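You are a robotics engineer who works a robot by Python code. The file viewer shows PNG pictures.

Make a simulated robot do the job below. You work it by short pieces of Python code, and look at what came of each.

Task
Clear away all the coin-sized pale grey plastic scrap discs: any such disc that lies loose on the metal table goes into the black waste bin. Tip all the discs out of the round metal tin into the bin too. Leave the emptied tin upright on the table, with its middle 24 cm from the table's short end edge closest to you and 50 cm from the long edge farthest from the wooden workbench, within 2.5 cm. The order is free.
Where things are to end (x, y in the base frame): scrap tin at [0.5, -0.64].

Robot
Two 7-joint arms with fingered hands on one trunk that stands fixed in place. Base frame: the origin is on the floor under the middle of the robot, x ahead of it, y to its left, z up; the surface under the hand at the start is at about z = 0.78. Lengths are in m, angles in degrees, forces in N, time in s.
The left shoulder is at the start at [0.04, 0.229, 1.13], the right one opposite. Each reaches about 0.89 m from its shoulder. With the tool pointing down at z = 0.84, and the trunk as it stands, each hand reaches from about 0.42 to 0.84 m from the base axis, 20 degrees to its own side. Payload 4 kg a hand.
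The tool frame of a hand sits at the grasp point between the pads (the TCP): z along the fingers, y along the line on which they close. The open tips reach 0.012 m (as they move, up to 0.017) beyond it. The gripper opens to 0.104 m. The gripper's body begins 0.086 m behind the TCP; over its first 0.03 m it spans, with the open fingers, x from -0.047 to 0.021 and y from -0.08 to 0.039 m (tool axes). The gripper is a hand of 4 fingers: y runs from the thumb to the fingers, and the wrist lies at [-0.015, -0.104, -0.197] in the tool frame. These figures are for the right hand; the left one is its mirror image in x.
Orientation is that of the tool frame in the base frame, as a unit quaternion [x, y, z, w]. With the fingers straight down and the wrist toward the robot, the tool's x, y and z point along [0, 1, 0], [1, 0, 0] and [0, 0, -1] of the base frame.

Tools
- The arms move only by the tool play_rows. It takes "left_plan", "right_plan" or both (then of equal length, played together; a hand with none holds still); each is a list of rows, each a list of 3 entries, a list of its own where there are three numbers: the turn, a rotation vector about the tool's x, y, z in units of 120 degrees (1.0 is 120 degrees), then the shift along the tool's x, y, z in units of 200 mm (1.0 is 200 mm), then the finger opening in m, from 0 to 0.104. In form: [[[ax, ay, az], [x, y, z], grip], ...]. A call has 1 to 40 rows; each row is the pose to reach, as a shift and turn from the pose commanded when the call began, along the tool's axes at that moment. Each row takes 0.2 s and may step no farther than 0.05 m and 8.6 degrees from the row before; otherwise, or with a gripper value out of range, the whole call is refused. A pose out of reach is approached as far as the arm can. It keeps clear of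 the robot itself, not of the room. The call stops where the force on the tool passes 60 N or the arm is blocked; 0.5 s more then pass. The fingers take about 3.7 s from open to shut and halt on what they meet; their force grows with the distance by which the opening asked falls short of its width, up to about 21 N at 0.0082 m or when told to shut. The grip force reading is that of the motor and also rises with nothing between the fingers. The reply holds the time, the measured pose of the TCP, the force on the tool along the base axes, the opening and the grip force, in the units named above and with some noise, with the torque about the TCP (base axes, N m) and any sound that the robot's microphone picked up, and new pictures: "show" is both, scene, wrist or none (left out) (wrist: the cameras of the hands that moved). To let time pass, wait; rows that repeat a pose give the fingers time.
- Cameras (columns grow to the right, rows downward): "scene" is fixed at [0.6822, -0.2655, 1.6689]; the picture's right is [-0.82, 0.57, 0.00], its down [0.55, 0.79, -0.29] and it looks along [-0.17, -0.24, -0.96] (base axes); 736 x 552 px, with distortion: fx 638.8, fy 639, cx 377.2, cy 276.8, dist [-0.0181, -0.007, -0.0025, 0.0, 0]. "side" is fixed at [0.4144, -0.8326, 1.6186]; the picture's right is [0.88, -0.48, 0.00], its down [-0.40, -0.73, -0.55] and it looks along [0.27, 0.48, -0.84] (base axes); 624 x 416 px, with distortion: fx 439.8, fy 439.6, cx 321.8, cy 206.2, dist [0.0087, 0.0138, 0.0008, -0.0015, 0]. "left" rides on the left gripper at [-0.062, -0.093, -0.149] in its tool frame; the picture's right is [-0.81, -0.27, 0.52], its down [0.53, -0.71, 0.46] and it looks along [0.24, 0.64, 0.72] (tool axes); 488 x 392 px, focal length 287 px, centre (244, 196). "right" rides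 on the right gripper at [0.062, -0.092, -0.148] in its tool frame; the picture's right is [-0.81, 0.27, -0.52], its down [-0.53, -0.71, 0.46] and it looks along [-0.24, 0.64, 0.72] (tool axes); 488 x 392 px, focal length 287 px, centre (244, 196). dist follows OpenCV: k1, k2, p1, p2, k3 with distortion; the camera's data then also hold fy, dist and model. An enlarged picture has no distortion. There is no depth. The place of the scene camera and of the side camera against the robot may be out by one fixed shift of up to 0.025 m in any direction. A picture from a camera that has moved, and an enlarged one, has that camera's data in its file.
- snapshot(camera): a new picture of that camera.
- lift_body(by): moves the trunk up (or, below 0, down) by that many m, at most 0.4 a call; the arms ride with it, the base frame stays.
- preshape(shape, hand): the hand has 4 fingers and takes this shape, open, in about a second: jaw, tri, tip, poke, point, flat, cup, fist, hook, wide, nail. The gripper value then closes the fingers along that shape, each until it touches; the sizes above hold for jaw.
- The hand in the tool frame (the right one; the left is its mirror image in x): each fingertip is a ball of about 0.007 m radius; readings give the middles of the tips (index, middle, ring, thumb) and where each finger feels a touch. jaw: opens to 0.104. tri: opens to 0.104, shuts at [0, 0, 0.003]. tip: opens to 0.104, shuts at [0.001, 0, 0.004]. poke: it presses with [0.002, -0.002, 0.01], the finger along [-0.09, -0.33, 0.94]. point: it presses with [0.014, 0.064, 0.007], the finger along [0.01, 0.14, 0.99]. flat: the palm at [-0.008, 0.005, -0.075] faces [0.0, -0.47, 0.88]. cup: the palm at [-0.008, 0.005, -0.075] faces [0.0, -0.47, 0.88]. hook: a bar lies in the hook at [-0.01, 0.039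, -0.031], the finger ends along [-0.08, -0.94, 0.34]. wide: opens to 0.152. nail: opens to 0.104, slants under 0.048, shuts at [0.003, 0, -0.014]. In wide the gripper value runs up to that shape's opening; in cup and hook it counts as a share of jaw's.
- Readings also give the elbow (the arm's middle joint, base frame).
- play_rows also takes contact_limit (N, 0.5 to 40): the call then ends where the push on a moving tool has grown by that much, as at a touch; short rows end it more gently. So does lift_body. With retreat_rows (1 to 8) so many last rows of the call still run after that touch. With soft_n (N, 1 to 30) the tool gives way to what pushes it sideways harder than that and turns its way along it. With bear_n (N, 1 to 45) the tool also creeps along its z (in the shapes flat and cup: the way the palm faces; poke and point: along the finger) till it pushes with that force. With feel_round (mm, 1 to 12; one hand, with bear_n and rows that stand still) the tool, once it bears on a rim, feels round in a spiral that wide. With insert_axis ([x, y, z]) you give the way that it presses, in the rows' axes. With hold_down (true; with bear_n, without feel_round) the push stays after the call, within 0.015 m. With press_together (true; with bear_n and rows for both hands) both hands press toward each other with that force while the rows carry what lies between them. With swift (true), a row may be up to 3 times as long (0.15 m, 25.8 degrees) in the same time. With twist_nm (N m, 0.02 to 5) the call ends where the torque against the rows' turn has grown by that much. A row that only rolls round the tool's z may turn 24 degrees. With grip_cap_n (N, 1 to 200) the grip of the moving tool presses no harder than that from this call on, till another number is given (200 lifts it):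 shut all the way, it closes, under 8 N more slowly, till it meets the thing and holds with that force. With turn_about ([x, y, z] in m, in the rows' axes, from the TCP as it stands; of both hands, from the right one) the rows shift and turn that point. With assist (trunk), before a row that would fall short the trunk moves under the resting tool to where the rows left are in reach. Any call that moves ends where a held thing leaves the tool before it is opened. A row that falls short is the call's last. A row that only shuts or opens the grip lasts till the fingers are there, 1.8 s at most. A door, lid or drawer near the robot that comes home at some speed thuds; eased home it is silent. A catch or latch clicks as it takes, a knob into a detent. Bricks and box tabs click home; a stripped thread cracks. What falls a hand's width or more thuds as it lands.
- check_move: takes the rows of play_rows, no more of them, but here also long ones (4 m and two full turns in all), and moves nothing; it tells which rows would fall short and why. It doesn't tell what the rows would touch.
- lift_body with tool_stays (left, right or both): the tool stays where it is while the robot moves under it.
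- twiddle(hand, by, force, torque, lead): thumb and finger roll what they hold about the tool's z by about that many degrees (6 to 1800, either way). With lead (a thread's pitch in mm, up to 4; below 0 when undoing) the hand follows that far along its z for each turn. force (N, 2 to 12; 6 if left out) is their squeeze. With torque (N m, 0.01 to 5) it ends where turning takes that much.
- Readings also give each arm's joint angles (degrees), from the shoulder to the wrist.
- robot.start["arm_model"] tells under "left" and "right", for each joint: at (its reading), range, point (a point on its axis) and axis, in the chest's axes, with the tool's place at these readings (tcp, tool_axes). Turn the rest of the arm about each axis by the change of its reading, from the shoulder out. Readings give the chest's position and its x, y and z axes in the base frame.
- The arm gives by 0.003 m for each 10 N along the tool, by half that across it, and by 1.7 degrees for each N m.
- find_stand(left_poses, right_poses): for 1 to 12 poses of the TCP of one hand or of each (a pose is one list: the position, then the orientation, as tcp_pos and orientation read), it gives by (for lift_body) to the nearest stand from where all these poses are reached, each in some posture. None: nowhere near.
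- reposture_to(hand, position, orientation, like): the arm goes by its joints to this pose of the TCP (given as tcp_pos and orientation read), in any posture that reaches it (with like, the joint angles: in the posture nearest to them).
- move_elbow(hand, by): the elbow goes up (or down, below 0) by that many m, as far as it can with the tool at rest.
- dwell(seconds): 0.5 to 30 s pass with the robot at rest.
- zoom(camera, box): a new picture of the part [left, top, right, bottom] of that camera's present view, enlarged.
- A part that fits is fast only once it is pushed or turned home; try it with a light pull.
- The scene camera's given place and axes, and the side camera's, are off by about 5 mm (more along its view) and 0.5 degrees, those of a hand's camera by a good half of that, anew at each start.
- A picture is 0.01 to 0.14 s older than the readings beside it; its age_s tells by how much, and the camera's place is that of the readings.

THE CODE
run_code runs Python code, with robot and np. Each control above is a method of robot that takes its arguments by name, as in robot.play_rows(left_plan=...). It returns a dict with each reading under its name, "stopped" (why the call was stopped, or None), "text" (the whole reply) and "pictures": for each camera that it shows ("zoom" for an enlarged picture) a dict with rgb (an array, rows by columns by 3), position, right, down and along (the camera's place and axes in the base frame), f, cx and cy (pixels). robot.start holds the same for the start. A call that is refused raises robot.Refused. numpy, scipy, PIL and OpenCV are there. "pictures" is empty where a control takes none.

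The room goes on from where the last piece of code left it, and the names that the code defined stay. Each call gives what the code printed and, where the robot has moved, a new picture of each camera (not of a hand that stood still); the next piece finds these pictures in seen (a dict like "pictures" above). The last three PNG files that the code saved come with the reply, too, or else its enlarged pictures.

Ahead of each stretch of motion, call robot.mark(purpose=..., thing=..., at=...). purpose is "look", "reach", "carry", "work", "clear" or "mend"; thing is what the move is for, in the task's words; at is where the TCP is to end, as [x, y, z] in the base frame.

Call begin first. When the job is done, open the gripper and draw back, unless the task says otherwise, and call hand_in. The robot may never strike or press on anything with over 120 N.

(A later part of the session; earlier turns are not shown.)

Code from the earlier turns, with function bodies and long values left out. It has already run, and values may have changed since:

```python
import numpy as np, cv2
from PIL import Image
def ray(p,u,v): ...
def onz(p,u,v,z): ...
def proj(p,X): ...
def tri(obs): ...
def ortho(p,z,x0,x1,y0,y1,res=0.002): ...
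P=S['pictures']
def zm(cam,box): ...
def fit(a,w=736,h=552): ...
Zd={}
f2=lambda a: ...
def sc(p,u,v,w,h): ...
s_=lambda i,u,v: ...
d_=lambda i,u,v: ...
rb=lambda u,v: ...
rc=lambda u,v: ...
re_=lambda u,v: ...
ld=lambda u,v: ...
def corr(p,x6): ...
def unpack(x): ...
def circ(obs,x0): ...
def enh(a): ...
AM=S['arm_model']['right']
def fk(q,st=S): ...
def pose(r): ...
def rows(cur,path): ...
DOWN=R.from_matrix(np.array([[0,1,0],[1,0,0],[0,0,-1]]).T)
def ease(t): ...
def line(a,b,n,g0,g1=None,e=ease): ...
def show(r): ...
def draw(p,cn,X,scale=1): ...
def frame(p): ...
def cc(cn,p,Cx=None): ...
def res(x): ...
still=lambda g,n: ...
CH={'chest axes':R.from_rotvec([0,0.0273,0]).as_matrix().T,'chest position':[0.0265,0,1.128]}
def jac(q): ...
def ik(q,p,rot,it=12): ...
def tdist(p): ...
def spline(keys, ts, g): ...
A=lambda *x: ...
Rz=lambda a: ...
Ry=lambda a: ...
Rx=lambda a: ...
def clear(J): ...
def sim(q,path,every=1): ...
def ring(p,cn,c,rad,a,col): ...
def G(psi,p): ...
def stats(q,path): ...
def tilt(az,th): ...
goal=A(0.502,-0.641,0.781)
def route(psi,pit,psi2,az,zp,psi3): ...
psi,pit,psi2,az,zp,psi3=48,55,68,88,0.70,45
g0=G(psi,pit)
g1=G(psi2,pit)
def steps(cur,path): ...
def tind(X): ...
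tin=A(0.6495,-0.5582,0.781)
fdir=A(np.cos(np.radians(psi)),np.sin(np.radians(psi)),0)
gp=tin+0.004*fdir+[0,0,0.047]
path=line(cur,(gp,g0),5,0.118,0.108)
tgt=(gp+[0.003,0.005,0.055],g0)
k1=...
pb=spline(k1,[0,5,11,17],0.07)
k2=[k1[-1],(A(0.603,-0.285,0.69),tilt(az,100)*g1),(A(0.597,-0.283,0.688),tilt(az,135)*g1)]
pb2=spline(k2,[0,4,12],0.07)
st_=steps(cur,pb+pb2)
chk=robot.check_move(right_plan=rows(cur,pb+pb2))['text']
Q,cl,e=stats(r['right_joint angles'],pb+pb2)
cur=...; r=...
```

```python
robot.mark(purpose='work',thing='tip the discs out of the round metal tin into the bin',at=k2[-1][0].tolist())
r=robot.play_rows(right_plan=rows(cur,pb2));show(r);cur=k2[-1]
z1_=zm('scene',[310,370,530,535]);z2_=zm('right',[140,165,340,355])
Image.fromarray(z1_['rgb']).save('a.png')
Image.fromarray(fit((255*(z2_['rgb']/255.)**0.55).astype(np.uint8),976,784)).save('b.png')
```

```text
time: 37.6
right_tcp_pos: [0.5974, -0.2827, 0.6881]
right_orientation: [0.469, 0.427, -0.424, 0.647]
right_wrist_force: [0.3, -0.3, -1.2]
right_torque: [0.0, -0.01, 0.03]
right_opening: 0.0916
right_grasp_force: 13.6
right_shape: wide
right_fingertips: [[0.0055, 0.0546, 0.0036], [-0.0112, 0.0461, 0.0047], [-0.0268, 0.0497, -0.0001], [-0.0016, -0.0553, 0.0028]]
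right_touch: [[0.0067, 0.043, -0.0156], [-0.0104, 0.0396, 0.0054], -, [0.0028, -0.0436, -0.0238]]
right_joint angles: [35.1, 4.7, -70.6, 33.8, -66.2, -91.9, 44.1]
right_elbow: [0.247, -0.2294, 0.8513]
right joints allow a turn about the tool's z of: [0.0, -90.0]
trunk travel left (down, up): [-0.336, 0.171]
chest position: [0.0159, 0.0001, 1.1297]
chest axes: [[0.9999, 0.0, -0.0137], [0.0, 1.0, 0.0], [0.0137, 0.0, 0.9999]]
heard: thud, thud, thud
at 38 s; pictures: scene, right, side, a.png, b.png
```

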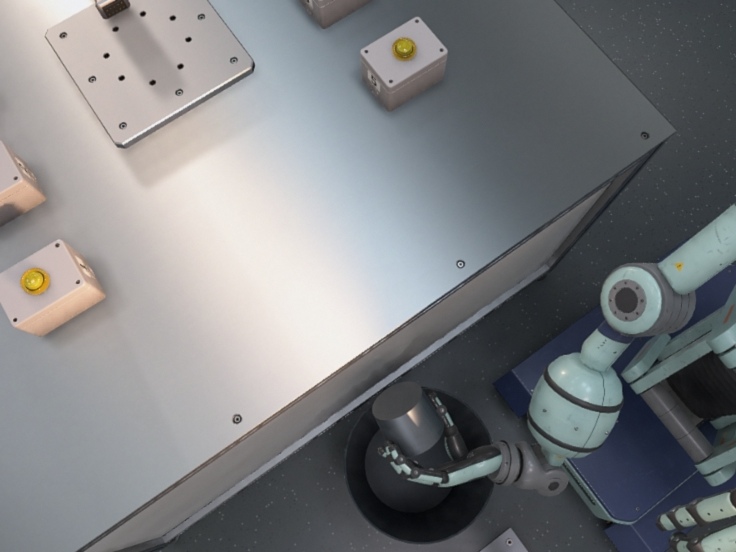

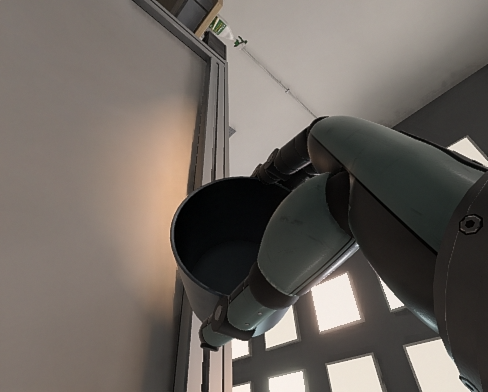

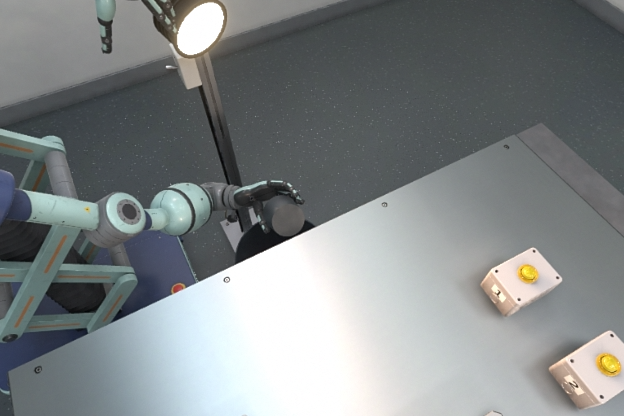

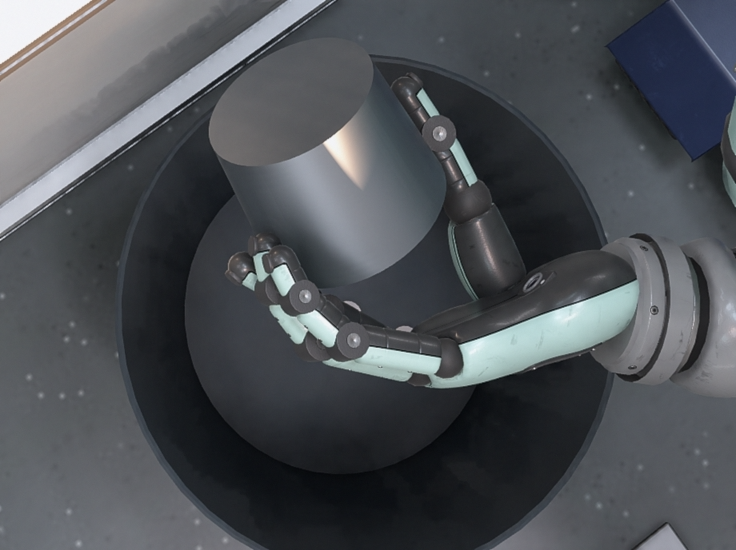

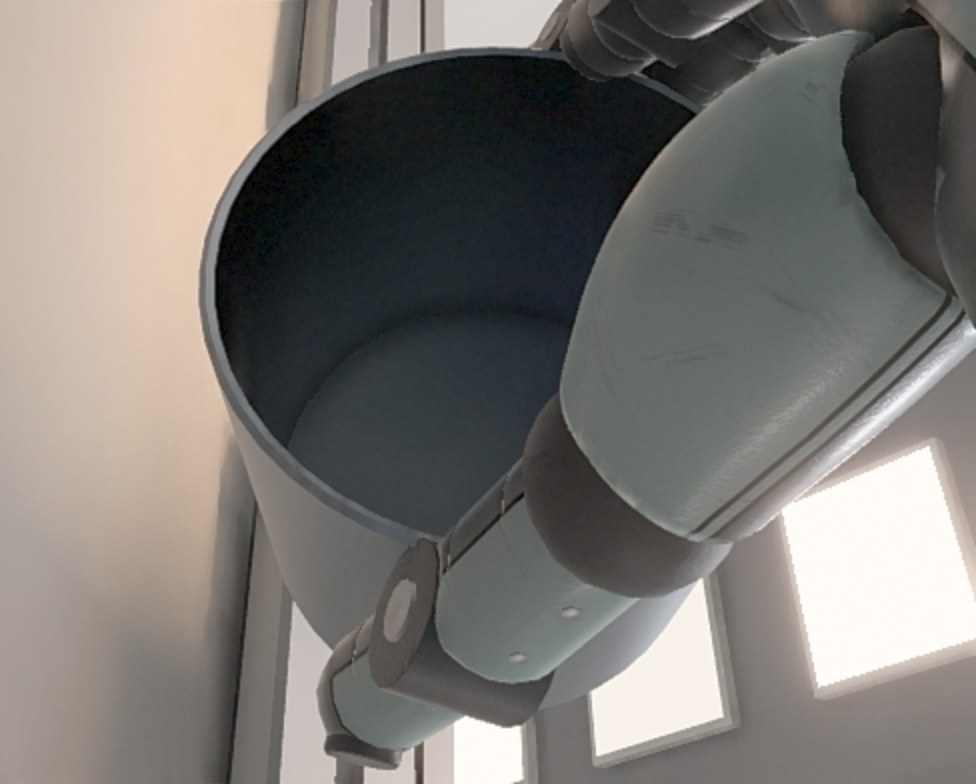

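```python
lb=zm('left',[345,210,488,335]);Image.fromarray(fit(lb['rgb'],976,784)).save('a.png')
psi3=45;g3=G(psi3,pit)
f3=A(np.cos(np.radians(psi3)),np.sin(np.radians(psi3)),0)
gq=goal+0.004*f3+[0,0,0.047]
k3=[cur,(A(0.632,-0.268,0.745),tilt(az,80)*g1),(A(0.658,-0.275,0.855),tilt(az,42)*g1),(A(0.635,-0.42,0.92),tilt(az,8)*G((psi3+psi2)/2,pit)),(gq+[0.018,0.025,0.062],g3),(gq+[0,0,0.025],g3)]
pc=spline(k3,[0,8,13,19,26,29],0.07)
print(steps(cur,pc));sim(r['right_joint angles'],pc,2)
print(robot.check_move(right_plan=rows(cur,pc))['text'])
```

```text
(np.float64(0.03812877766046321), np.float64(9.083711476362673))
0 [ 0.598 -0.282  0.689] [ 35.   6. -70.  36. -66. -91.  44.] elb [ 0.256 -0.234  0.849] wr [ 0.463 -0.11   0.644] clr 0.119 e 0.0001
2 [ 0.605 -0.278  0.698] [ 34.  10. -66.  51. -61. -90.  41.] elb [ 0.252 -0.264  0.848] wr [ 0.469 -0.1    0.686] clr 0.092 e 0.0001
4 [ 0.615 -0.273  0.714] [ 33.  15. -59.  67. -52. -88.  40.] elb [ 0.247 -0.292  0.85 ] wr [ 0.48  -0.099  0.754] clr 0.069 e 0.0001
6 [ 0.627 -0.269  0.734] [ 33.  18. -51.  79. -40. -85.  39.] elb [ 0.245 -0.312  0.853] wr [ 0.491 -0.115  0.823] clr 0.054 e 0.0001
8 [ 0.638 -0.268  0.761] [ 33.  20. -43.  88. -29. -84.  39.] elb [ 0.245 -0.327  0.859] wr [ 0.501 -0.141  0.885] clr 0.047 e 0.0001
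10 [ 0.651 -0.271  0.811] [ 35.  21. -32.  95. -14. -84.  36.] elb [ 0.254 -0.339  0.871] wr [ 0.514 -0.183  0.964] clr 0.048 e 0.0001
12 [ 0.658 -0.275  0.855] [ 36.  22. -23.  98.  -1. -85.  35.] elb [ 0.262 -0.348  0.881] wr [ 0.518 -0.229  1.023] clr 0.053 e 0.0001
14 [ 0.655 -0.303  0.885] [ 35.  24. -12. 100.  11. -85.  36.] elb [ 0.255 -0.364  0.883] wr [ 0.511 -0.292  1.056] clr 0.049 e 0.0001
16 [ 0.646 -0.361  0.91 ] [ 33.  27.   0. 100.  22. -84.  37.] elb [ 0.242 -0.387  0.886] wr [ 0.496 -0.376  1.075] clr 0.046 e 0.0001
18 [ 0.635 -0.42   0.92 ] [ 32.  30.   9.  97.  29. -83.  37.] elb [ 0.228 -0.406  0.889] wr [ 0.479 -0.445  1.079] clr 0.048 e 0.0001
20 [ 0.61  -0.48   0.917] [ 28.  33.  17.  96.  34. -82.  36.] elb [ 0.205 -0.425  0.888] wr [ 0.451 -0.502  1.073] clr 0.047 e 0.0001
22 [ 0.571 -0.544  0.908] [ 22.  36.  27.  94.  39. -81.  33.] elb [ 0.174 -0.444  0.887] wr [ 0.409 -0.563  1.062] clr 0.046 e 0.0001
24 [ 0.534 -0.597  0.897] [ 17.  38.  35.  91.  43. -80.  29.] elb [ 0.149 -0.456  0.887] wr [ 0.372 -0.612  1.05 ] clr 0.046 e 0.0001
26 [ 0.515 -0.625  0.877] [ 15.  39.  39.  88.  45. -78.  24.] elb [ 0.135 -0.46   0.885] wr [ 0.352 -0.64   1.03 ] clr 0.044 e 0.0002
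28 [ 0.505 -0.638  0.853] [ 13.  38.  41.  85.  46. -76.  20.] elb [ 0.127 -0.457  0.88 ] wr [ 0.342 -0.653  1.006] clr 0.039 e 0.0001
every row is in reach
right fingertips at the last pose, as now bent (base frame): [[0.548, -0.672, 0.853], [0.532, -0.675, 0.843], [0.524, -0.689, 0.837], [0.466, -0.598, 0.85]]
at 38 s; pictures: scene, side, a.png
```

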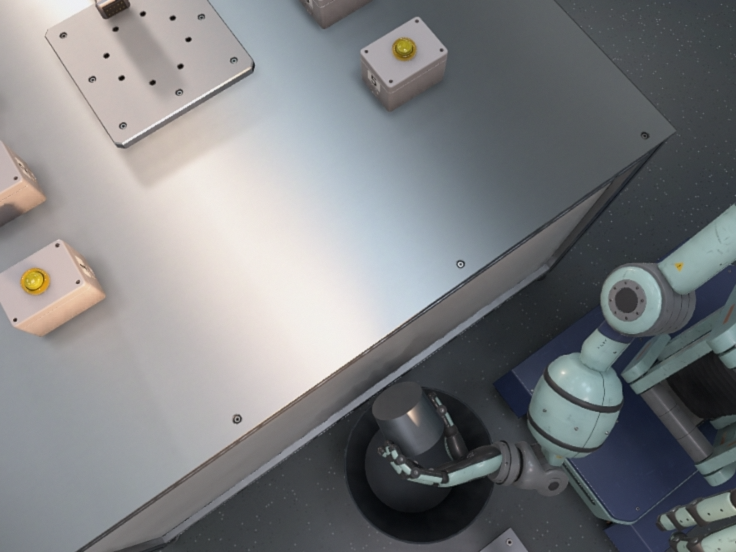

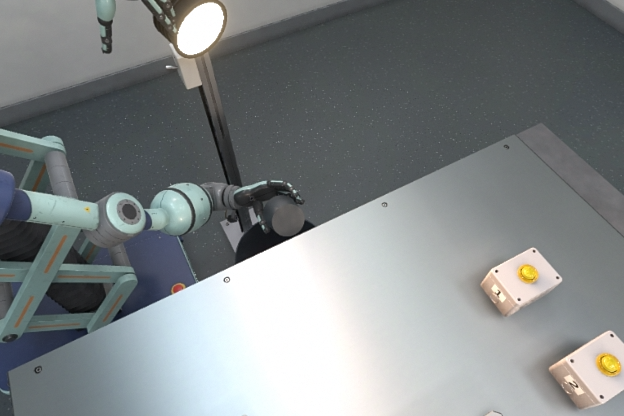

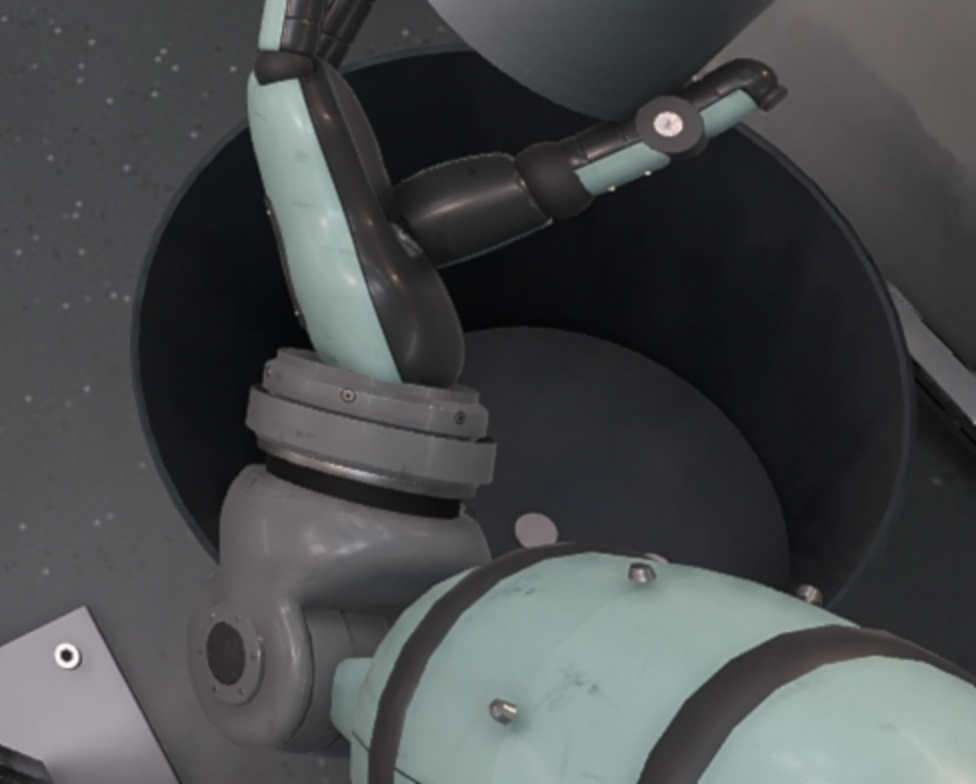

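```python
pc=spline(k3,[0,9,14,20,27,30],0.07)
st_=steps(cur,pc);print(st_)
if st_[1]>8.55:
    pc=spline(k3,[0,9,15,21,28,31],0.07);print(steps(cur,pc))
robot.mark(purpose='carry',thing='emptied tin to its place on the table',at=gq.tolist())
r=robot.play_rows(right_plan=rows(cur,pc));show(r);cur=k3[-1]
z1_=zm('scene',[330,385,530,535]);z2_=zm('right',[140,165,340,355]);z3_=zm('scene',[255,110,385,208])
Image.fromarray(z1_['rgb']).save('a.png')
Image.fromarray(fit(z2_['rgb'],976,784)).save('b.png')
Image.fromarray(z3_['rgb']).save('c.png')
```

```text
(np.float64(0.03812877766046321), np.float64(8.207668726081929))
time: 40.5
right_tcp_pos: [0.6509, -0.2713, 0.805]
right_orientation: [0.778, 0.582, -0.06, 0.229]
right_wrist_force: [0.1, -0.1, 0.1]
right_torque: [-0.03, 0.02, -0.01]
right_opening: 0.0763
right_grasp_force: 2.6
right_shape: wide
right_fingertips: [[0.0059, 0.0459, 0.0032], [-0.0113, 0.0414, 0.0044], [-0.0271, 0.0429, -0.0001], [0.0002, -0.0458, 0.0029]]
right_joint angles: [34.6, 22.4, -35.1, 94.4, -15.0, -84.7, 37.8]
right_elbow: [0.2453, -0.3425, 0.8762]
right joints allow a turn about the tool's z of: [100.0, -150.0]
trunk travel left (down, up): [-0.336, 0.171]
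chest position: [0.0151, 0.0007, 1.13]
chest axes: [[0.9999, 0.0, -0.0137], [0.0, 1.0, -0.0001], [0.0137, 0.0001, 0.9999]]
heard: thud
stopped in row 12 (right hand): the held thing left the tool; the commanded pose is now the measured one
at 41 s; pictures: scene, right, side, a.png, b.png, c.png
```

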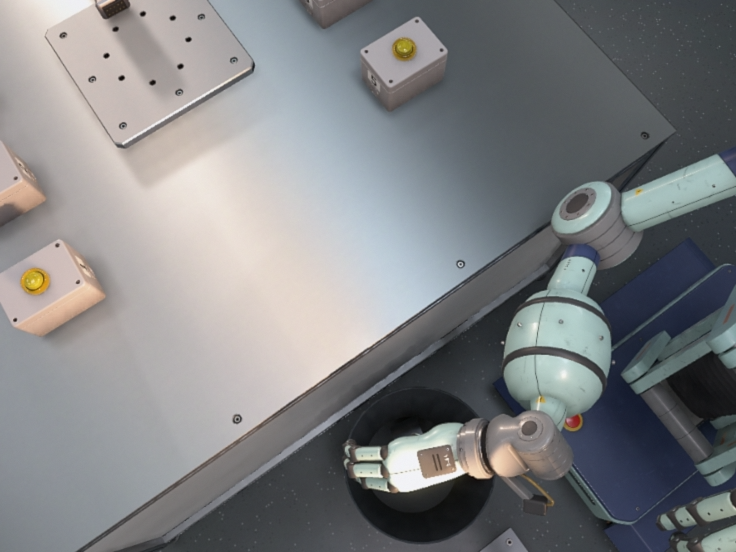

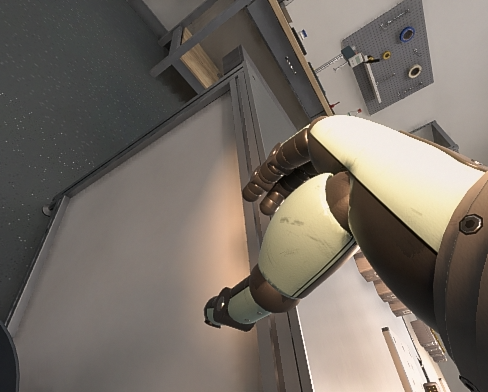

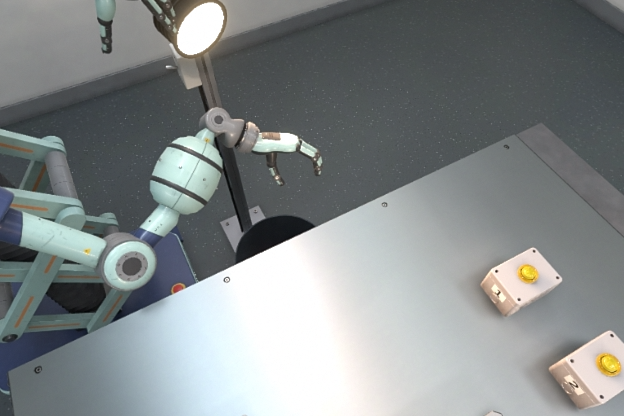

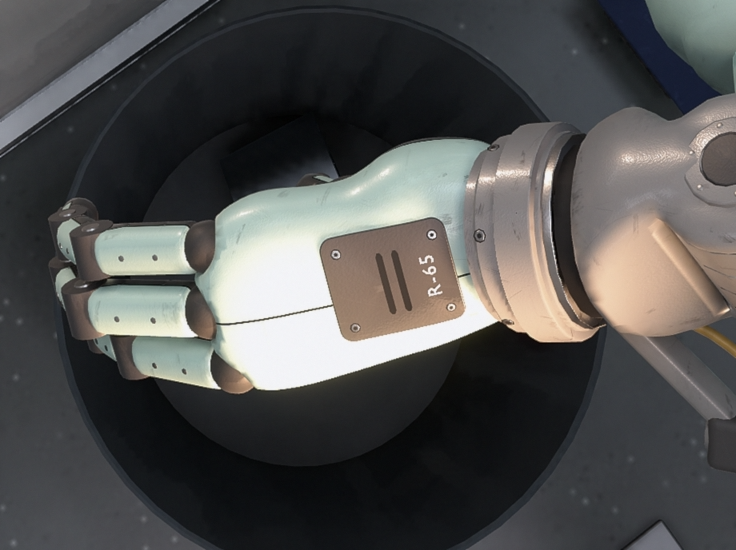

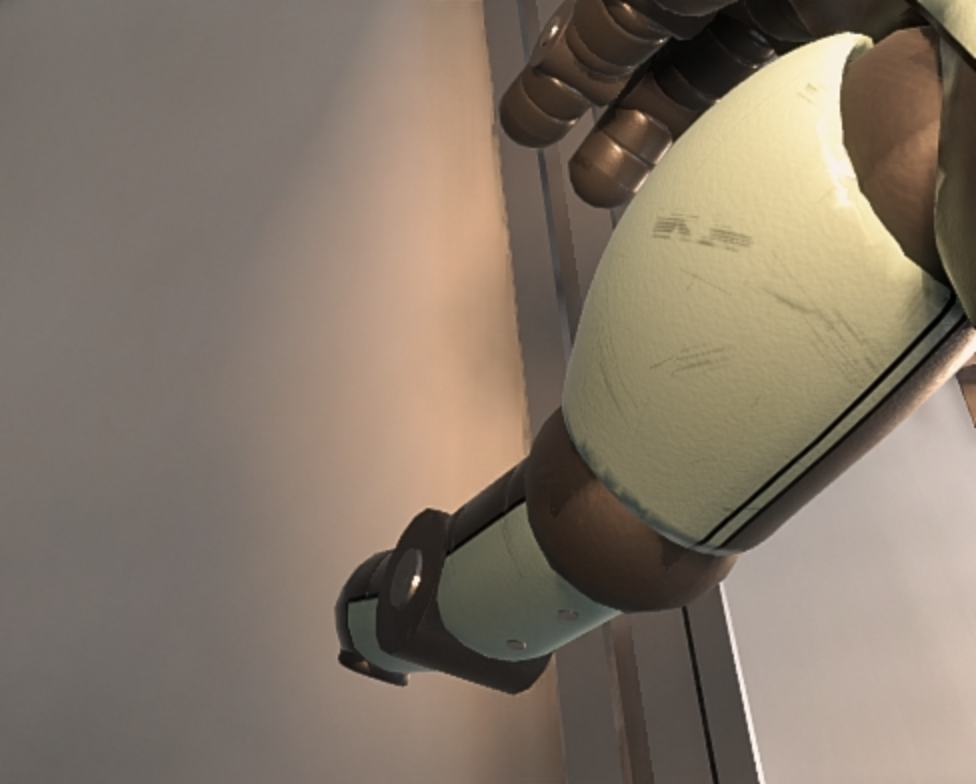

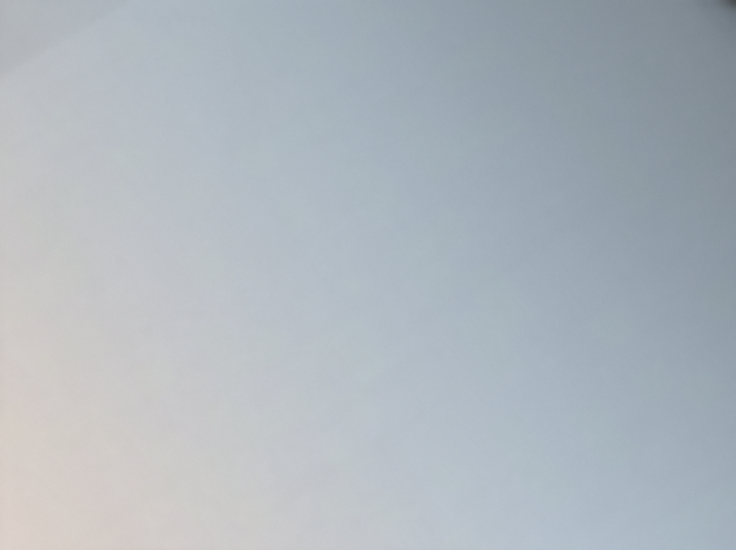

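```python
cur=pose(r)
gam=lambda a,g=0.55:(255*(a/255.)**g).astype(np.uint8)
lb=zm('left',[345,210,488,335]);sb=zm('scene',[360,405,470,488]);bs=zm('scene',[440,260,736,552])
Image.fromarray(fit(gam(lb['rgb']),976,784)).save('a.png');Image.fromarray(gam(sb['rgb'])).save('b.png');Image.fromarray(bs['rgb']).save('c.png')
for x,zz in [(0.6,0.06),(0.6,0.09),(0.6,0.12),(0.55,0.05),(0.52,0.03),(0.63,0.1)]:
    for pt in [0,-10,20]:
        o=robot.find_stand(right_poses=[[x,-0.23,zz]+(Ry(pt)*DOWN).as_quat().tolist()])
        print(x,zz,pt,o['text'].replace('\n',' | ')[:200])
```

```text
0.6 0.06 0 by: None
0.6 0.06 -10 by: None
0.6 0.06 20 by: None
0.6 0.09 0 by: None
0.6 0.09 -10 by: None
0.6 0.09 20 by: None
0.6 0.12 0 by: None
0.6 0.12 -10 by: None
0.6 0.12 20 by: None
0.55 0.05 0 by: None
0.55 0.05 -10 by: None
0.55 0.05 20 by: None
0.52 0.03 0 by: None
0.52 0.03 -10 by: None
0.52 0.03 20 by: None
0.63 0.1 0 by: None
0.63 0.1 -10 by: None
0.63 0.1 20 by: None
at 41 s; pictures: scene, side, a.png, b.png, c.png
```

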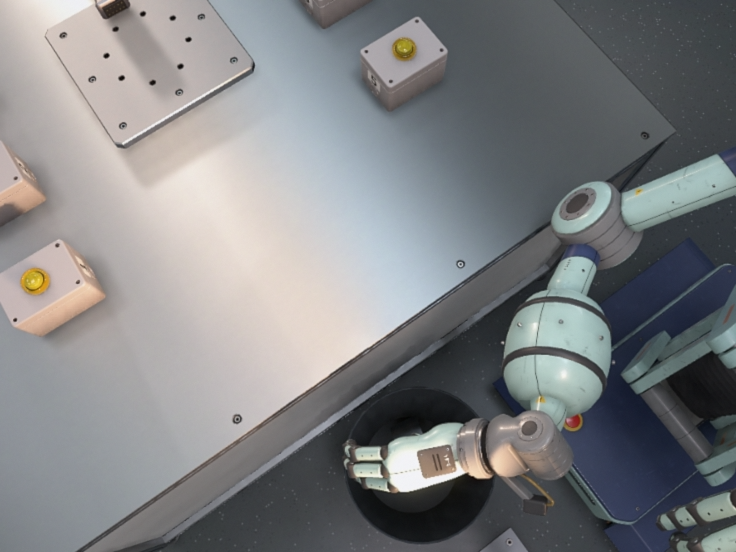

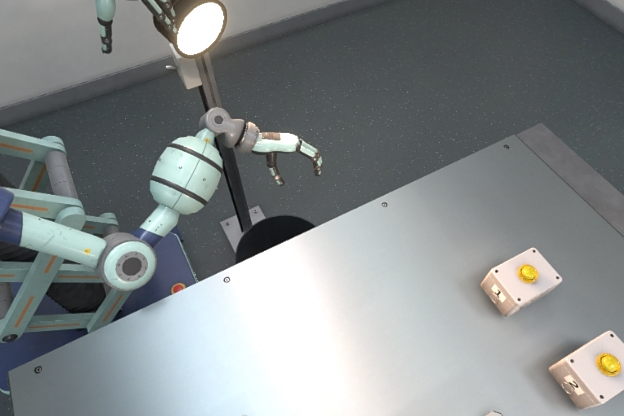

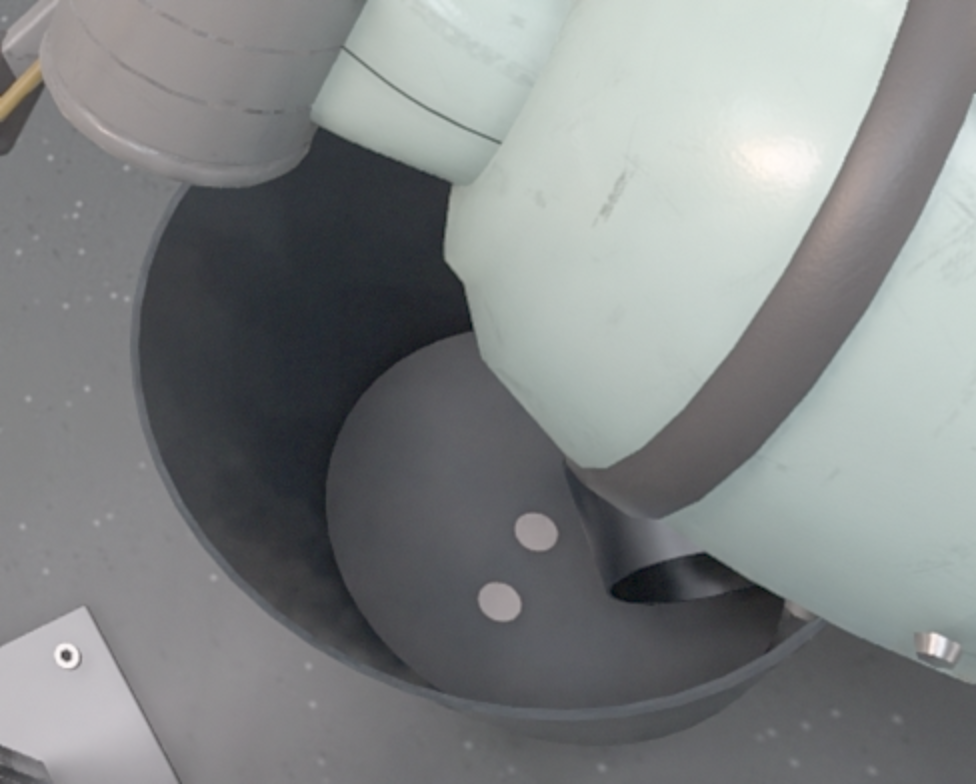

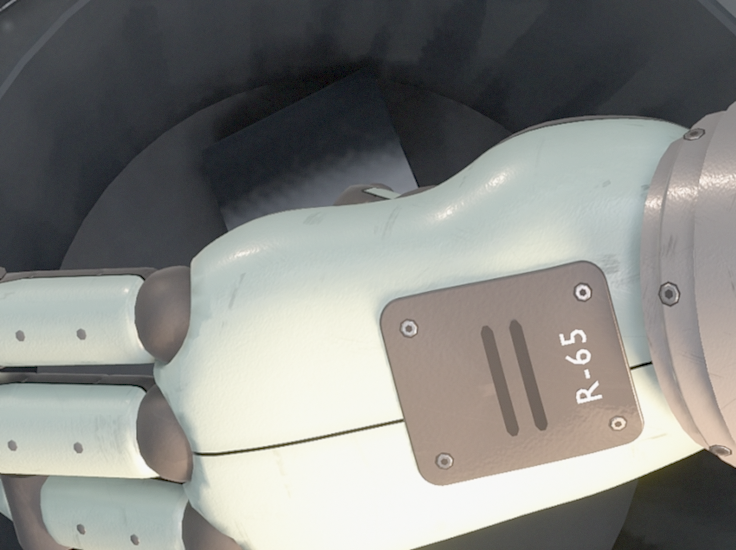

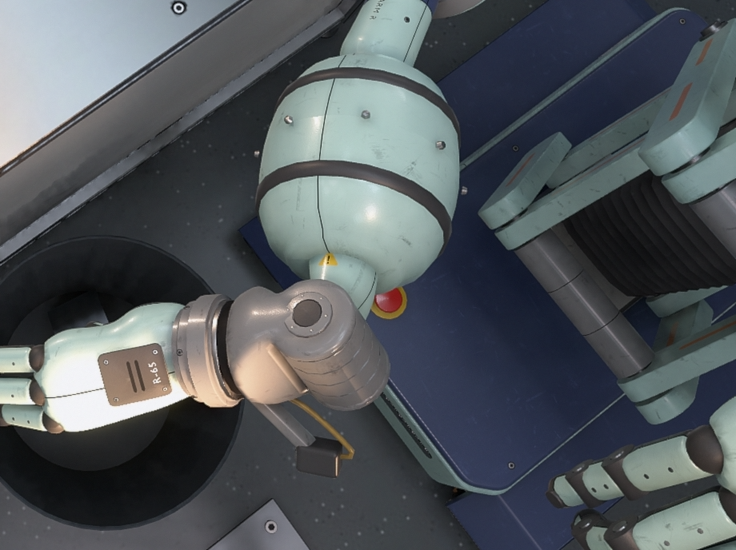

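```python
sq=cc('scene',sb)
for uv in [(372,70),(202,152),(418,187),(225,228)]: print(uv,onz(sq,*uv,0.055),onz(sq,*uv,0.095))
lq=cc('left',lb);print('lip left',onz(lq,611/2,593/2,0.04),[onz(lq,u/2,v/2,0.012) for u,v in [(536,532),(499,602)]])
print('estop',tri([(cc('scene',P['scene']),572,420),(cc('side',Zd[0]),598*624/750,68*416/500)]))
sP=cc('scene',P['scene'])
for uv in [(535,410),(540,425),(605,517),(630,523),(725,265),(528,420)]: print(uv,[onz(sP,*uv,k)[:2] for k in (0.1,0.25,0.35,0.42)])
for uv in [(495,385),(520,417),(690,238),(605,530)]: print(uv,[onz(sP,*uv,k)[:2] for k in (0.0,0.1,0.2)])
def fs(p,rot,hand='right'):
    o=robot.find_stand(**{hand+'_poses':[list(map(float,p))+rot.as_quat().tolist()]});return o.get('by')
for x,pt in [(0.5,0),(0.55,-10),(0.55,15),(0.6,-10),(0.7,-20),(0.8,-30)]:
    lo,hi=0.0,0.6;by=None
    for _ in range(7):
        m=(lo+hi)/2;b_=fs([x,-0.23,m],Ry(pt)*DOWN)
        if b_ is None: lo=m
        else: hi=m;by=b_
    print(x,pt,round(hi,3),by,'wrist',A(x,-0.23,hi)+(Ry(pt)*DOWN).apply([-0.015,-0.104,-0.197]))
print(robot.check_move(right_plan=rows(cur,[(A(0.6,-0.22,0.6),DOWN,0.07),(A(0.56,-0.25,0.1),DOWN,0.07)]))['text'])
```

```text
(372, 70) [ 0.5215 -0.3078  0.055 ] [ 0.5252 -0.3066  0.095 ]
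(202, 152) [ 0.5911 -0.3203  0.055 ] [ 0.5931 -0.3188  0.095 ]
(418, 187) [ 0.5328 -0.2635  0.055 ] [ 0.5362 -0.2634  0.095 ]
(225, 228) [ 0.6001 -0.293   0.055 ] [ 0.6019 -0.2922  0.095 ]
lip left [ 0.5474 -0.2221  0.04  ] [array([ 0.5955, -0.2099,  0.012 ]), array([ 0.5711, -0.1706,  0.012 ])]
estop (array([ 0.2543, -0.092 ,  0.2014]), [np.float64(0.0004526136065965223), np.float64(0.00045261360659656067)])
(535, 410) [array([ 0.2834, -0.1506]), array([ 0.3206, -0.1612]), array([ 0.3453, -0.1683]), array([ 0.3627, -0.1732])]
(540, 425) [array([ 0.296 , -0.1161]), array([ 0.332, -0.13 ]), array([ 0.356 , -0.1393]), array([ 0.3727, -0.1458])]
(605, 517) [array([0.3057, 0.1334]), array([0.3407, 0.0955]), array([0.3641, 0.0703]), array([0.3804, 0.0526])]
(630, 523) [array([0.2673, 0.1772]), array([0.306 , 0.1352]), array([0.3318, 0.1071]), array([0.3499, 0.0875])]
(725, 265) [array([-0.3509, -0.15  ]), array([-0.2529, -0.1607]), array([-0.1875, -0.1678]), array([-0.1418, -0.1728])]
(528, 420) [array([ 0.3121, -0.1419]), array([ 0.3465, -0.1534]), array([ 0.3694, -0.161 ]), array([ 0.3855, -0.1664])]
(495, 385) [array([ 0.3028, -0.2533]), array([ 0.3249, -0.2538]), array([ 0.347 , -0.2543])]
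(520, 417) [array([ 0.3011, -0.1521]), array([ 0.3233, -0.1586]), array([ 0.3455, -0.1652])]
(690, 238) [array([-0.3916, -0.2572]), array([-0.3277, -0.2574]), array([-0.2638, -0.2577])]
(605, 530) [array([0.3021, 0.1816]), array([0.3242, 0.155 ]), array([0.3464, 0.1283])]
0.5 0 0.112 -0.3 wrist [ 0.396  -0.245   0.3095]
0.55 -10 0.145 -0.3 wrist [ 0.4134 -0.245   0.3213]
0.55 15 0.183 -0.3 wrist [ 0.5005 -0.245   0.4   ]
0.6 -10 0.188 -0.3 wrist [ 0.4634 -0.245   0.3634]
0.7 -20 0.291 -0.3 wrist [ 0.5349 -0.245   0.4402]
0.8 -30 0.445 -0.3 wrist [ 0.6114 -0.245   0.5639]
right hand would fall short: row 2 (row 2: the arm is stretched; short by 0.34 m and 0.0 degrees; no clear posture reaches the last pose from here; with assist the robot looks for a place from which the rows are in reach)
right fingertips at the last pose, as now bent (base frame): [[0.605, -0.243, 0.095], [0.603, -0.26, 0.095], [0.604, -0.276, 0.099], [0.517, -0.25, 0.096]]
at 41 s; pictures: scene, side
```

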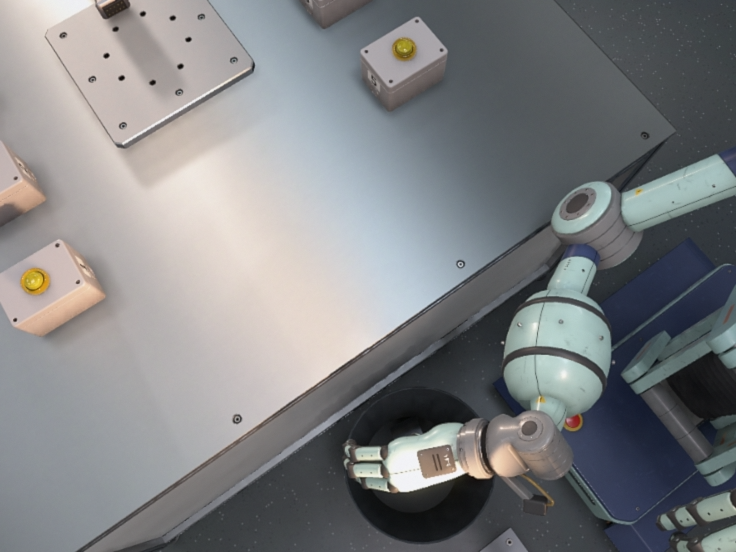

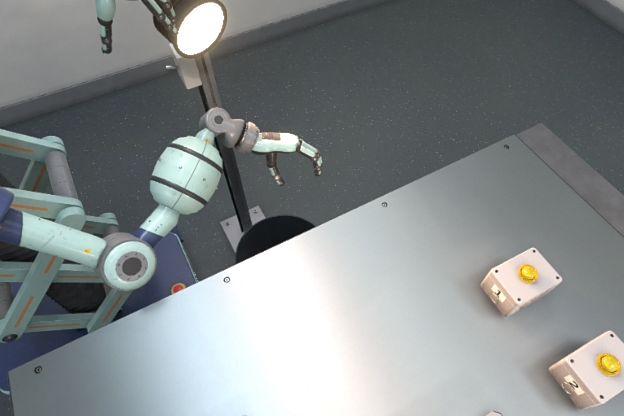

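```python
g1_=zm('side',[90,95,340,262]);g2_=zm('scene',[330,170,736,552])
def overlay(p,cn,st,scale=2):
    a=np.ascontiguousarray(fit(p['rgb'],p['rgb'].shape[1]*scale,p['rgb'].shape[0]*scale));q=cc(cn,p)
    pm,rm=pose(st);W=pm+rm.apply([-0.015,-0.104,-0.197]);E=np.array(st['right_elbow']);u=(E-W)/np.linalg.norm(E-W);hh=rm.apply([0,0.6,0.8])
    L=[(W+u*s,k) for s,k in [(0,.055),(0.06,.04),(0.11,0.065),(0.15,0.078),(0.19,0.065),(0.26,.035),(0.327,0.06)]]+[(W+hh*0.06,0.04),(W+hh*0.10,0.035),(W+hh*0.15,0.03),(pm+rm.apply([0.062,-0.092,-0.148]),0.02)]
    for x,k in L:
        uv=(proj(q,x)[0]+.5)*scale-.5;rad=k*q['f']/((x-q['position'])@q['along'])*scale
        cv2.circle(a,tuple(int(round(v)) for v in uv),int(rad),(255,0,0),1);cv2.circle(a,tuple(int(round(v)) for v in uv),2,(255,0,0),-1)
    return a
Image.fromarray(overlay(g1_,'side',r)).save('a.png');Image.fromarray(overlay(g2_,'scene',r)).save('b.png')
g3_=zm('side',[0,0,330,400]);Image.fromarray(fit(g3_['rgb'],1248,832)).save('c.png')
print('linkage pivot',tri([(cc('scene',P['scene']),632,378),(cc('side',P['side']),128,275)]),tri([(cc('scene',P['scene']),705,475),(cc('side',P['side']),112,220)]))
lP=cc('left',P['left']);dP=cc('side',P['side'])
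print('post foot',onz(lP,338,340,0.01),'switch',tri([(dP,168,67),(lP,202,340)]))
for uv in [(203,55),(215,100),(240,215)]:
    o,d_r=ray(dP,*uv);print(o+d_r*(0.115-o[1])/d_r[1])
```

```text
linkage pivot (array([ 0.1738, -0.1116,  0.4433]), [np.float64(0.005238776415744518), np.float64(0.00523877641574449)]) (array([0.1769, 0.1062, 0.4282]), [np.float64(0.005127809205384763), np.float64(0.005127809205384754)])
post foot [0.5714 0.1263 0.01  ] switch (array([0.4935, 0.1254, 0.8837]), [np.float64(0.0005441461219849679), np.float64(0.0005441461219849855)])
[0.5826 0.115  0.8932]
[0.5822 0.115  0.7429]
[0.5597 0.115  0.1527]
at 41 s; pictures: a.png, b.png, c.png
```

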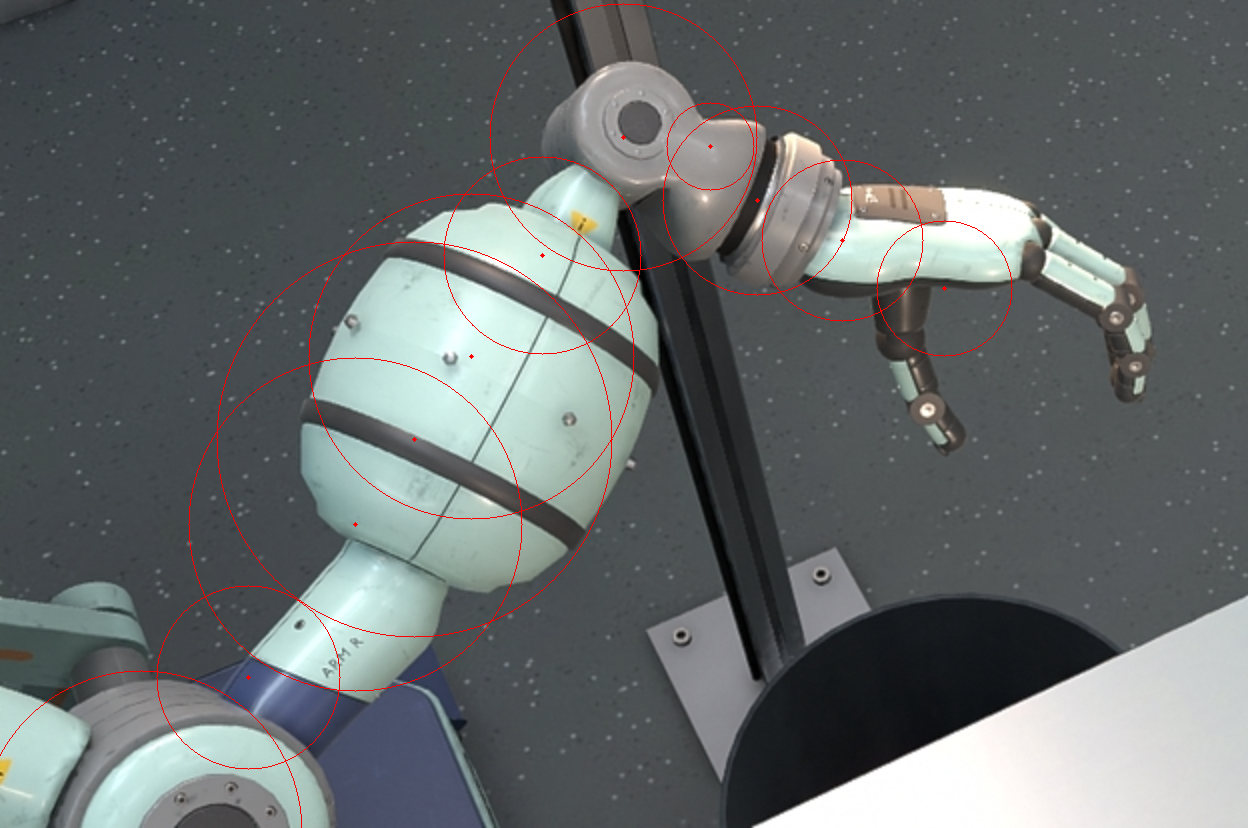

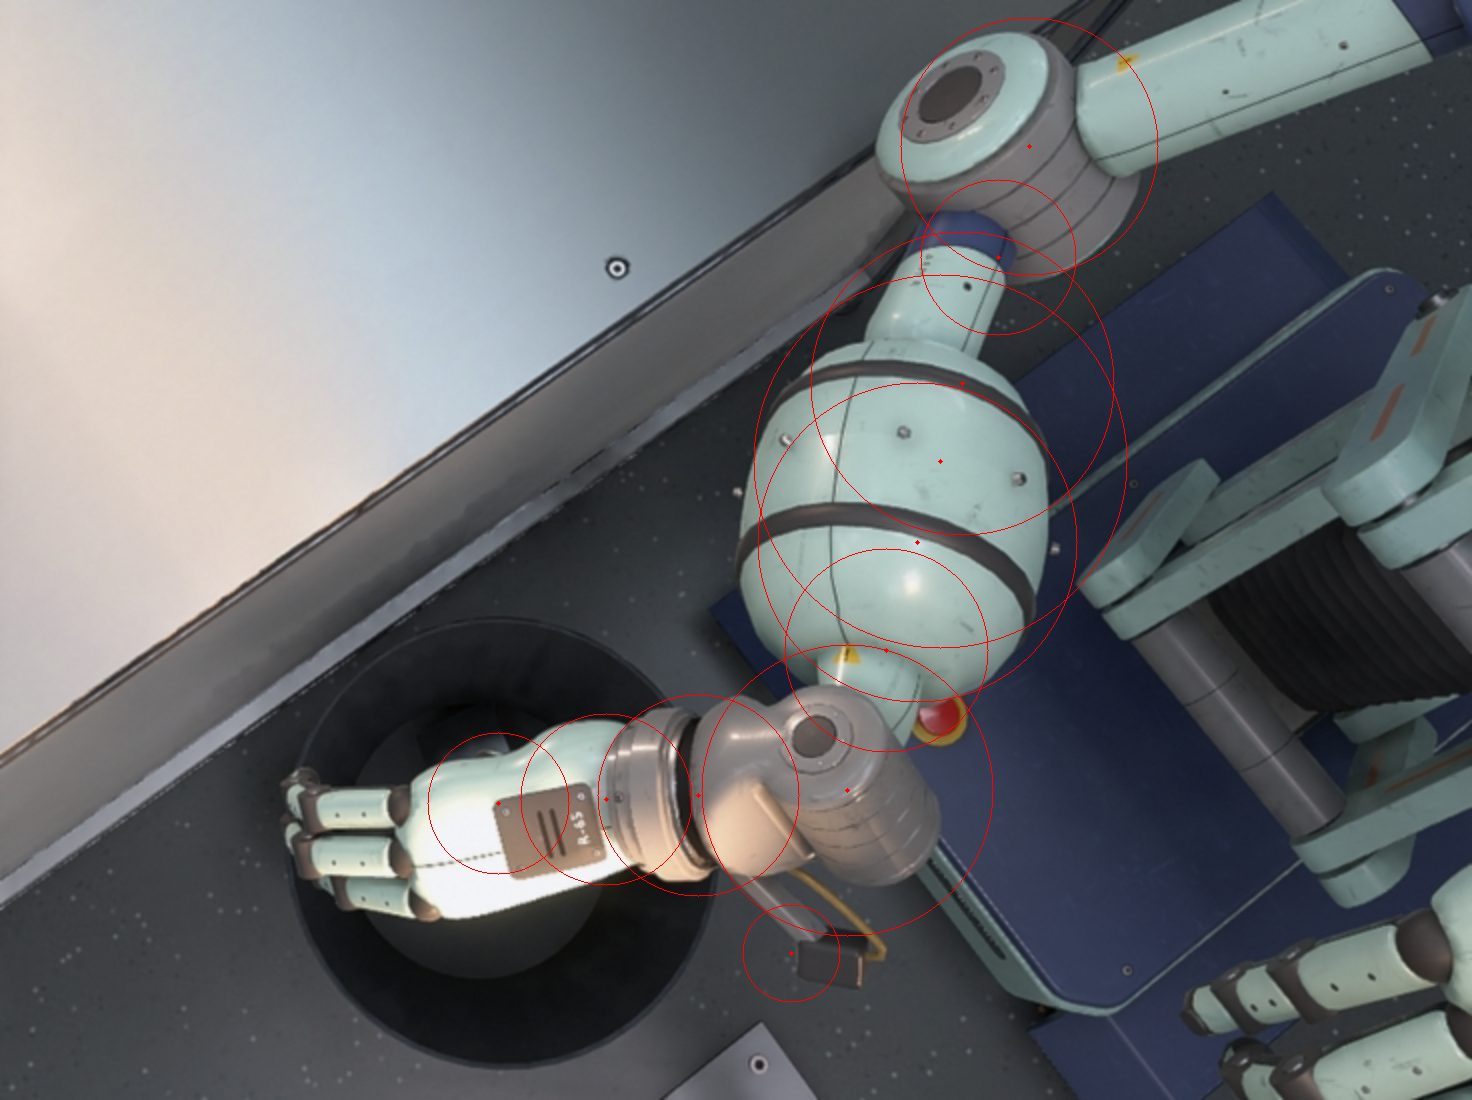

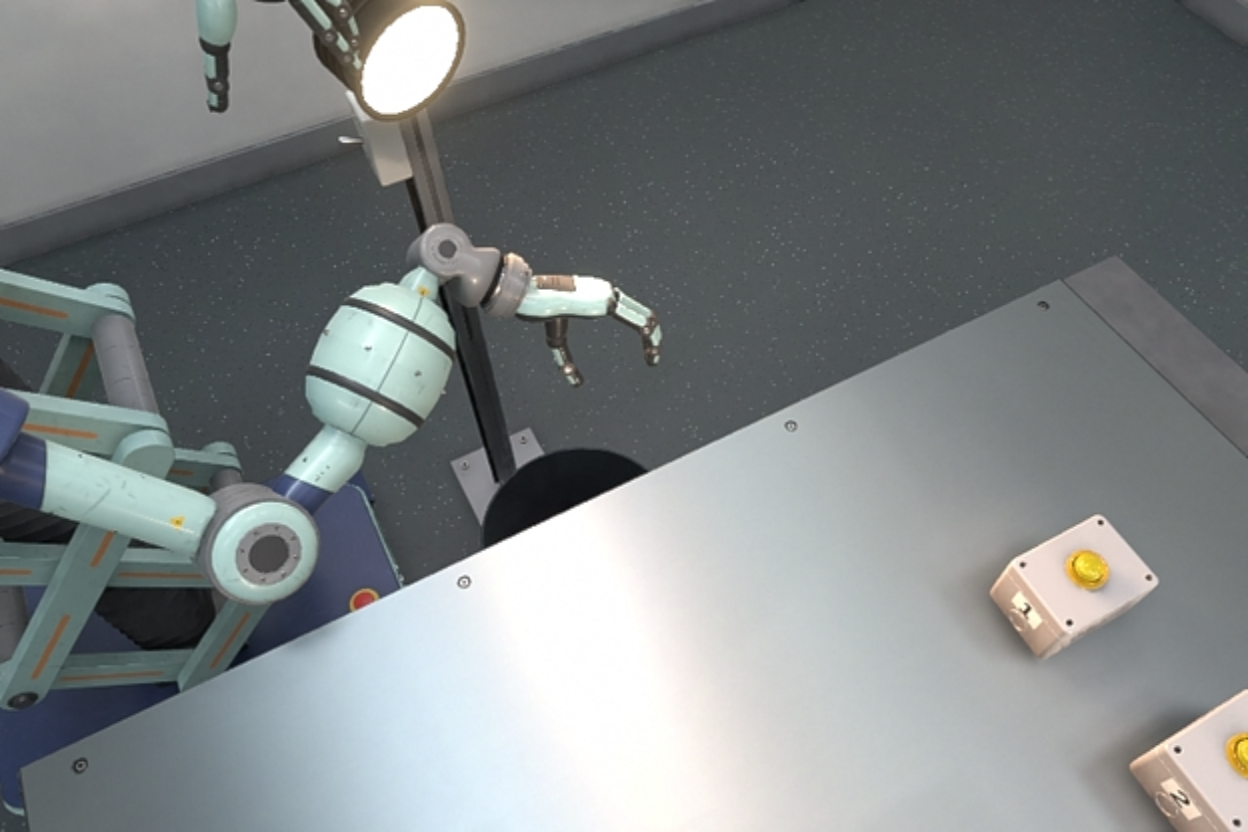

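```python
l2=zm('left',[400,322,488,392]);s2=zm('scene',[470,350,590,440])
Image.fromarray(fit(gam(l2['rgb']),976,784)).save('a.png');Image.fromarray(fit(gam(P['scene']['rgb'][330:552,450:736]),1144,888)).save('b.png')
print('slab corner',tri([(sP,495,385),(lP,459.5,384)]))
print('table rail',[onz(sP,*uv,k) for uv in [(380,388),(470,325)] for k in (0.03,0.1)],[onz(lP,*uv,k) for uv in [(410,205),(480,275)] for k in (0.03,0.1)])
def fk2(q,dz=0.0):
    st={'chest axes':CH['chest axes'],'chest position':np.array(CH['chest position'])+[-0.002,0,dz+0.001]}
    return fk(q,st)
HANDS=lambda op:np.array([[-0.015,-0.083,-0.17,0.033],[-0.015,-0.058,-0.14,0.036],[-0.024,-0.02,-0.115,0.022],[0.0,-0.02,-0.115,0.022],[-0.03,0.015,-0.085,0.017],[0.005,0.015,-0.085,0.017],
   [0.062,-0.10,-0.157,0.022],[0.003,-0.04,-0.075,0.016],[0.002,-0.028-op*0.25,-0.03,0.01],[0,-0.008-op/2,0.003,0.008]]+
   [[x,y,z_,0.009] for x in (0.01,-0.033) for y,z_ in [(0.033,-0.07),(0.036+op*0.25,-0.035),(0.008+op/2,0.002)]])
def spheres(q,dz,op=0.04):
    p,rot,J=fk2(q,dz);W=J[5];u=(J[4]-W)/np.linalg.norm(J[4]-W);hh=(J[6]-W)/np.linalg.norm(J[6]-W)
    ax=np.cross(u,hh);ax/=max(np.linalg.norm(ax),1e-6)
    L=[np.r_[W+u*s,k] for s,k in [(0.035,0.025),(0.10,0.067),(0.12,0.068),(0.14,0.067),(0.23,0.027)]]+[np.r_[W+ax*s,0.029] for s in (-0.025,0.025)]+[np.r_[J[3],0.062]]
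    H=HANDS(op);return np.vstack([np.array(L),np.c_[p+rot.apply(H[:,:3]),H[:,3]]]),p,rot,J
def bind(Sx,bc):
    rr=np.hypot(Sx[:,0]-bc[0],Sx[:,1]-bc[1]);a=A(0.116,0.0);b_=A(0.1455,0.368);d_=b_-a
    t=np.clip(((rr-a[0])*d_[0]+(Sx[:,2]-a[1])*d_[1])/(d_@d_),0,1)
    return np.hypot(rr-a[0]-t*d_[0],Sx[:,2]-t*d_[1])-Sx[:,3]-0.002
def tabd(Sx): return np.array([tdist(s[:3])-s[3] for s in Sx])
from scipy.optimize import minimize
RNG=np.array(AM['range'])+[4,-4];RNG[3,0]=14
for bx in [0.5966,0.46,0.44]:
  for name,q3r in [('elbow down',(-30,30)),('side out',(-100,-80)),('up out',(-143,-100)),('up in',(100,143))]:
    bnd=[tuple(k) for k in RNG];bnd[2]=q3r;best=None
    for q5 in (-np.mean(q3r),np.mean(q3r)):
        q0=A(50,0,np.mean(q3r),30,q5,-40,0)
        cons=[{'type':'ineq','fun':lambda q:100*np.r_[bind(spheres(q,-0.336)[0],(bx,-0.23))-0.006,0.08-np.hypot(*(fk2(q,-0.336)[0][:2]-[bx,-0.23])),0.11-np.hypot(*(fk2(q,-0.336)[2][5][:2]-[bx,-0.23]))]}]
        s=minimize(lambda q:100*fk2(q,-0.336)[0][2],q0,bounds=bnd,constraints=cons,method='SLSQP',options={'maxiter':80,'eps':1e-3})
        if cons[0]['fun'](s.x).min()>-0.1 and (best is None or s.fun<best.fun):best=s
    if best is not None:
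        p_,r_,J_=fk2(best.x,-0.336);print(bx,name,best.x.round(),'tcp',p_.round(3),'W',J_[5].round(3),'E',J_[3].round(3))
```

```text
slab corner (array([ 0.3226, -0.2073,  0.0718]), [np.float64(0.0464980763700858), np.float64(0.04649807637008576)])
table rail [array([ 0.5524, -0.4166,  0.03  ]), array([ 0.5575, -0.4099,  0.1   ]), array([ 0.266, -0.414,  0.03 ]), array([ 0.2834, -0.4075,  0.1   ])] [array([ 0.9012, -0.3963,  0.03  ]), array([ 0.8701, -0.3822,  0.1   ]), array([ 0.5655, -0.4153,  0.03  ]), array([ 0.5534, -0.4001,  0.1   ])]
0.5966 side out [  52.    6. -100.   15.  105.  -46.  -93.] tcp [ 0.559 -0.219  0.147] W [ 0.559 -0.218  0.37 ] E [ 0.317 -0.236  0.574]
0.46 side out [  42.    5. -100.   14.   79.  -31.   17.] tcp [ 0.471 -0.21   0.059] W [ 0.471 -0.21   0.283] E [ 0.271 -0.23   0.528]
0.44 side out [  37.   14.  -80.   34. -112. -111.  -23.] tcp [ 0.516 -0.204  0.506] W [ 0.458 -0.203  0.29 ] E [ 0.256 -0.281  0.521]
at 41 s; pictures: a.png, b.png
```

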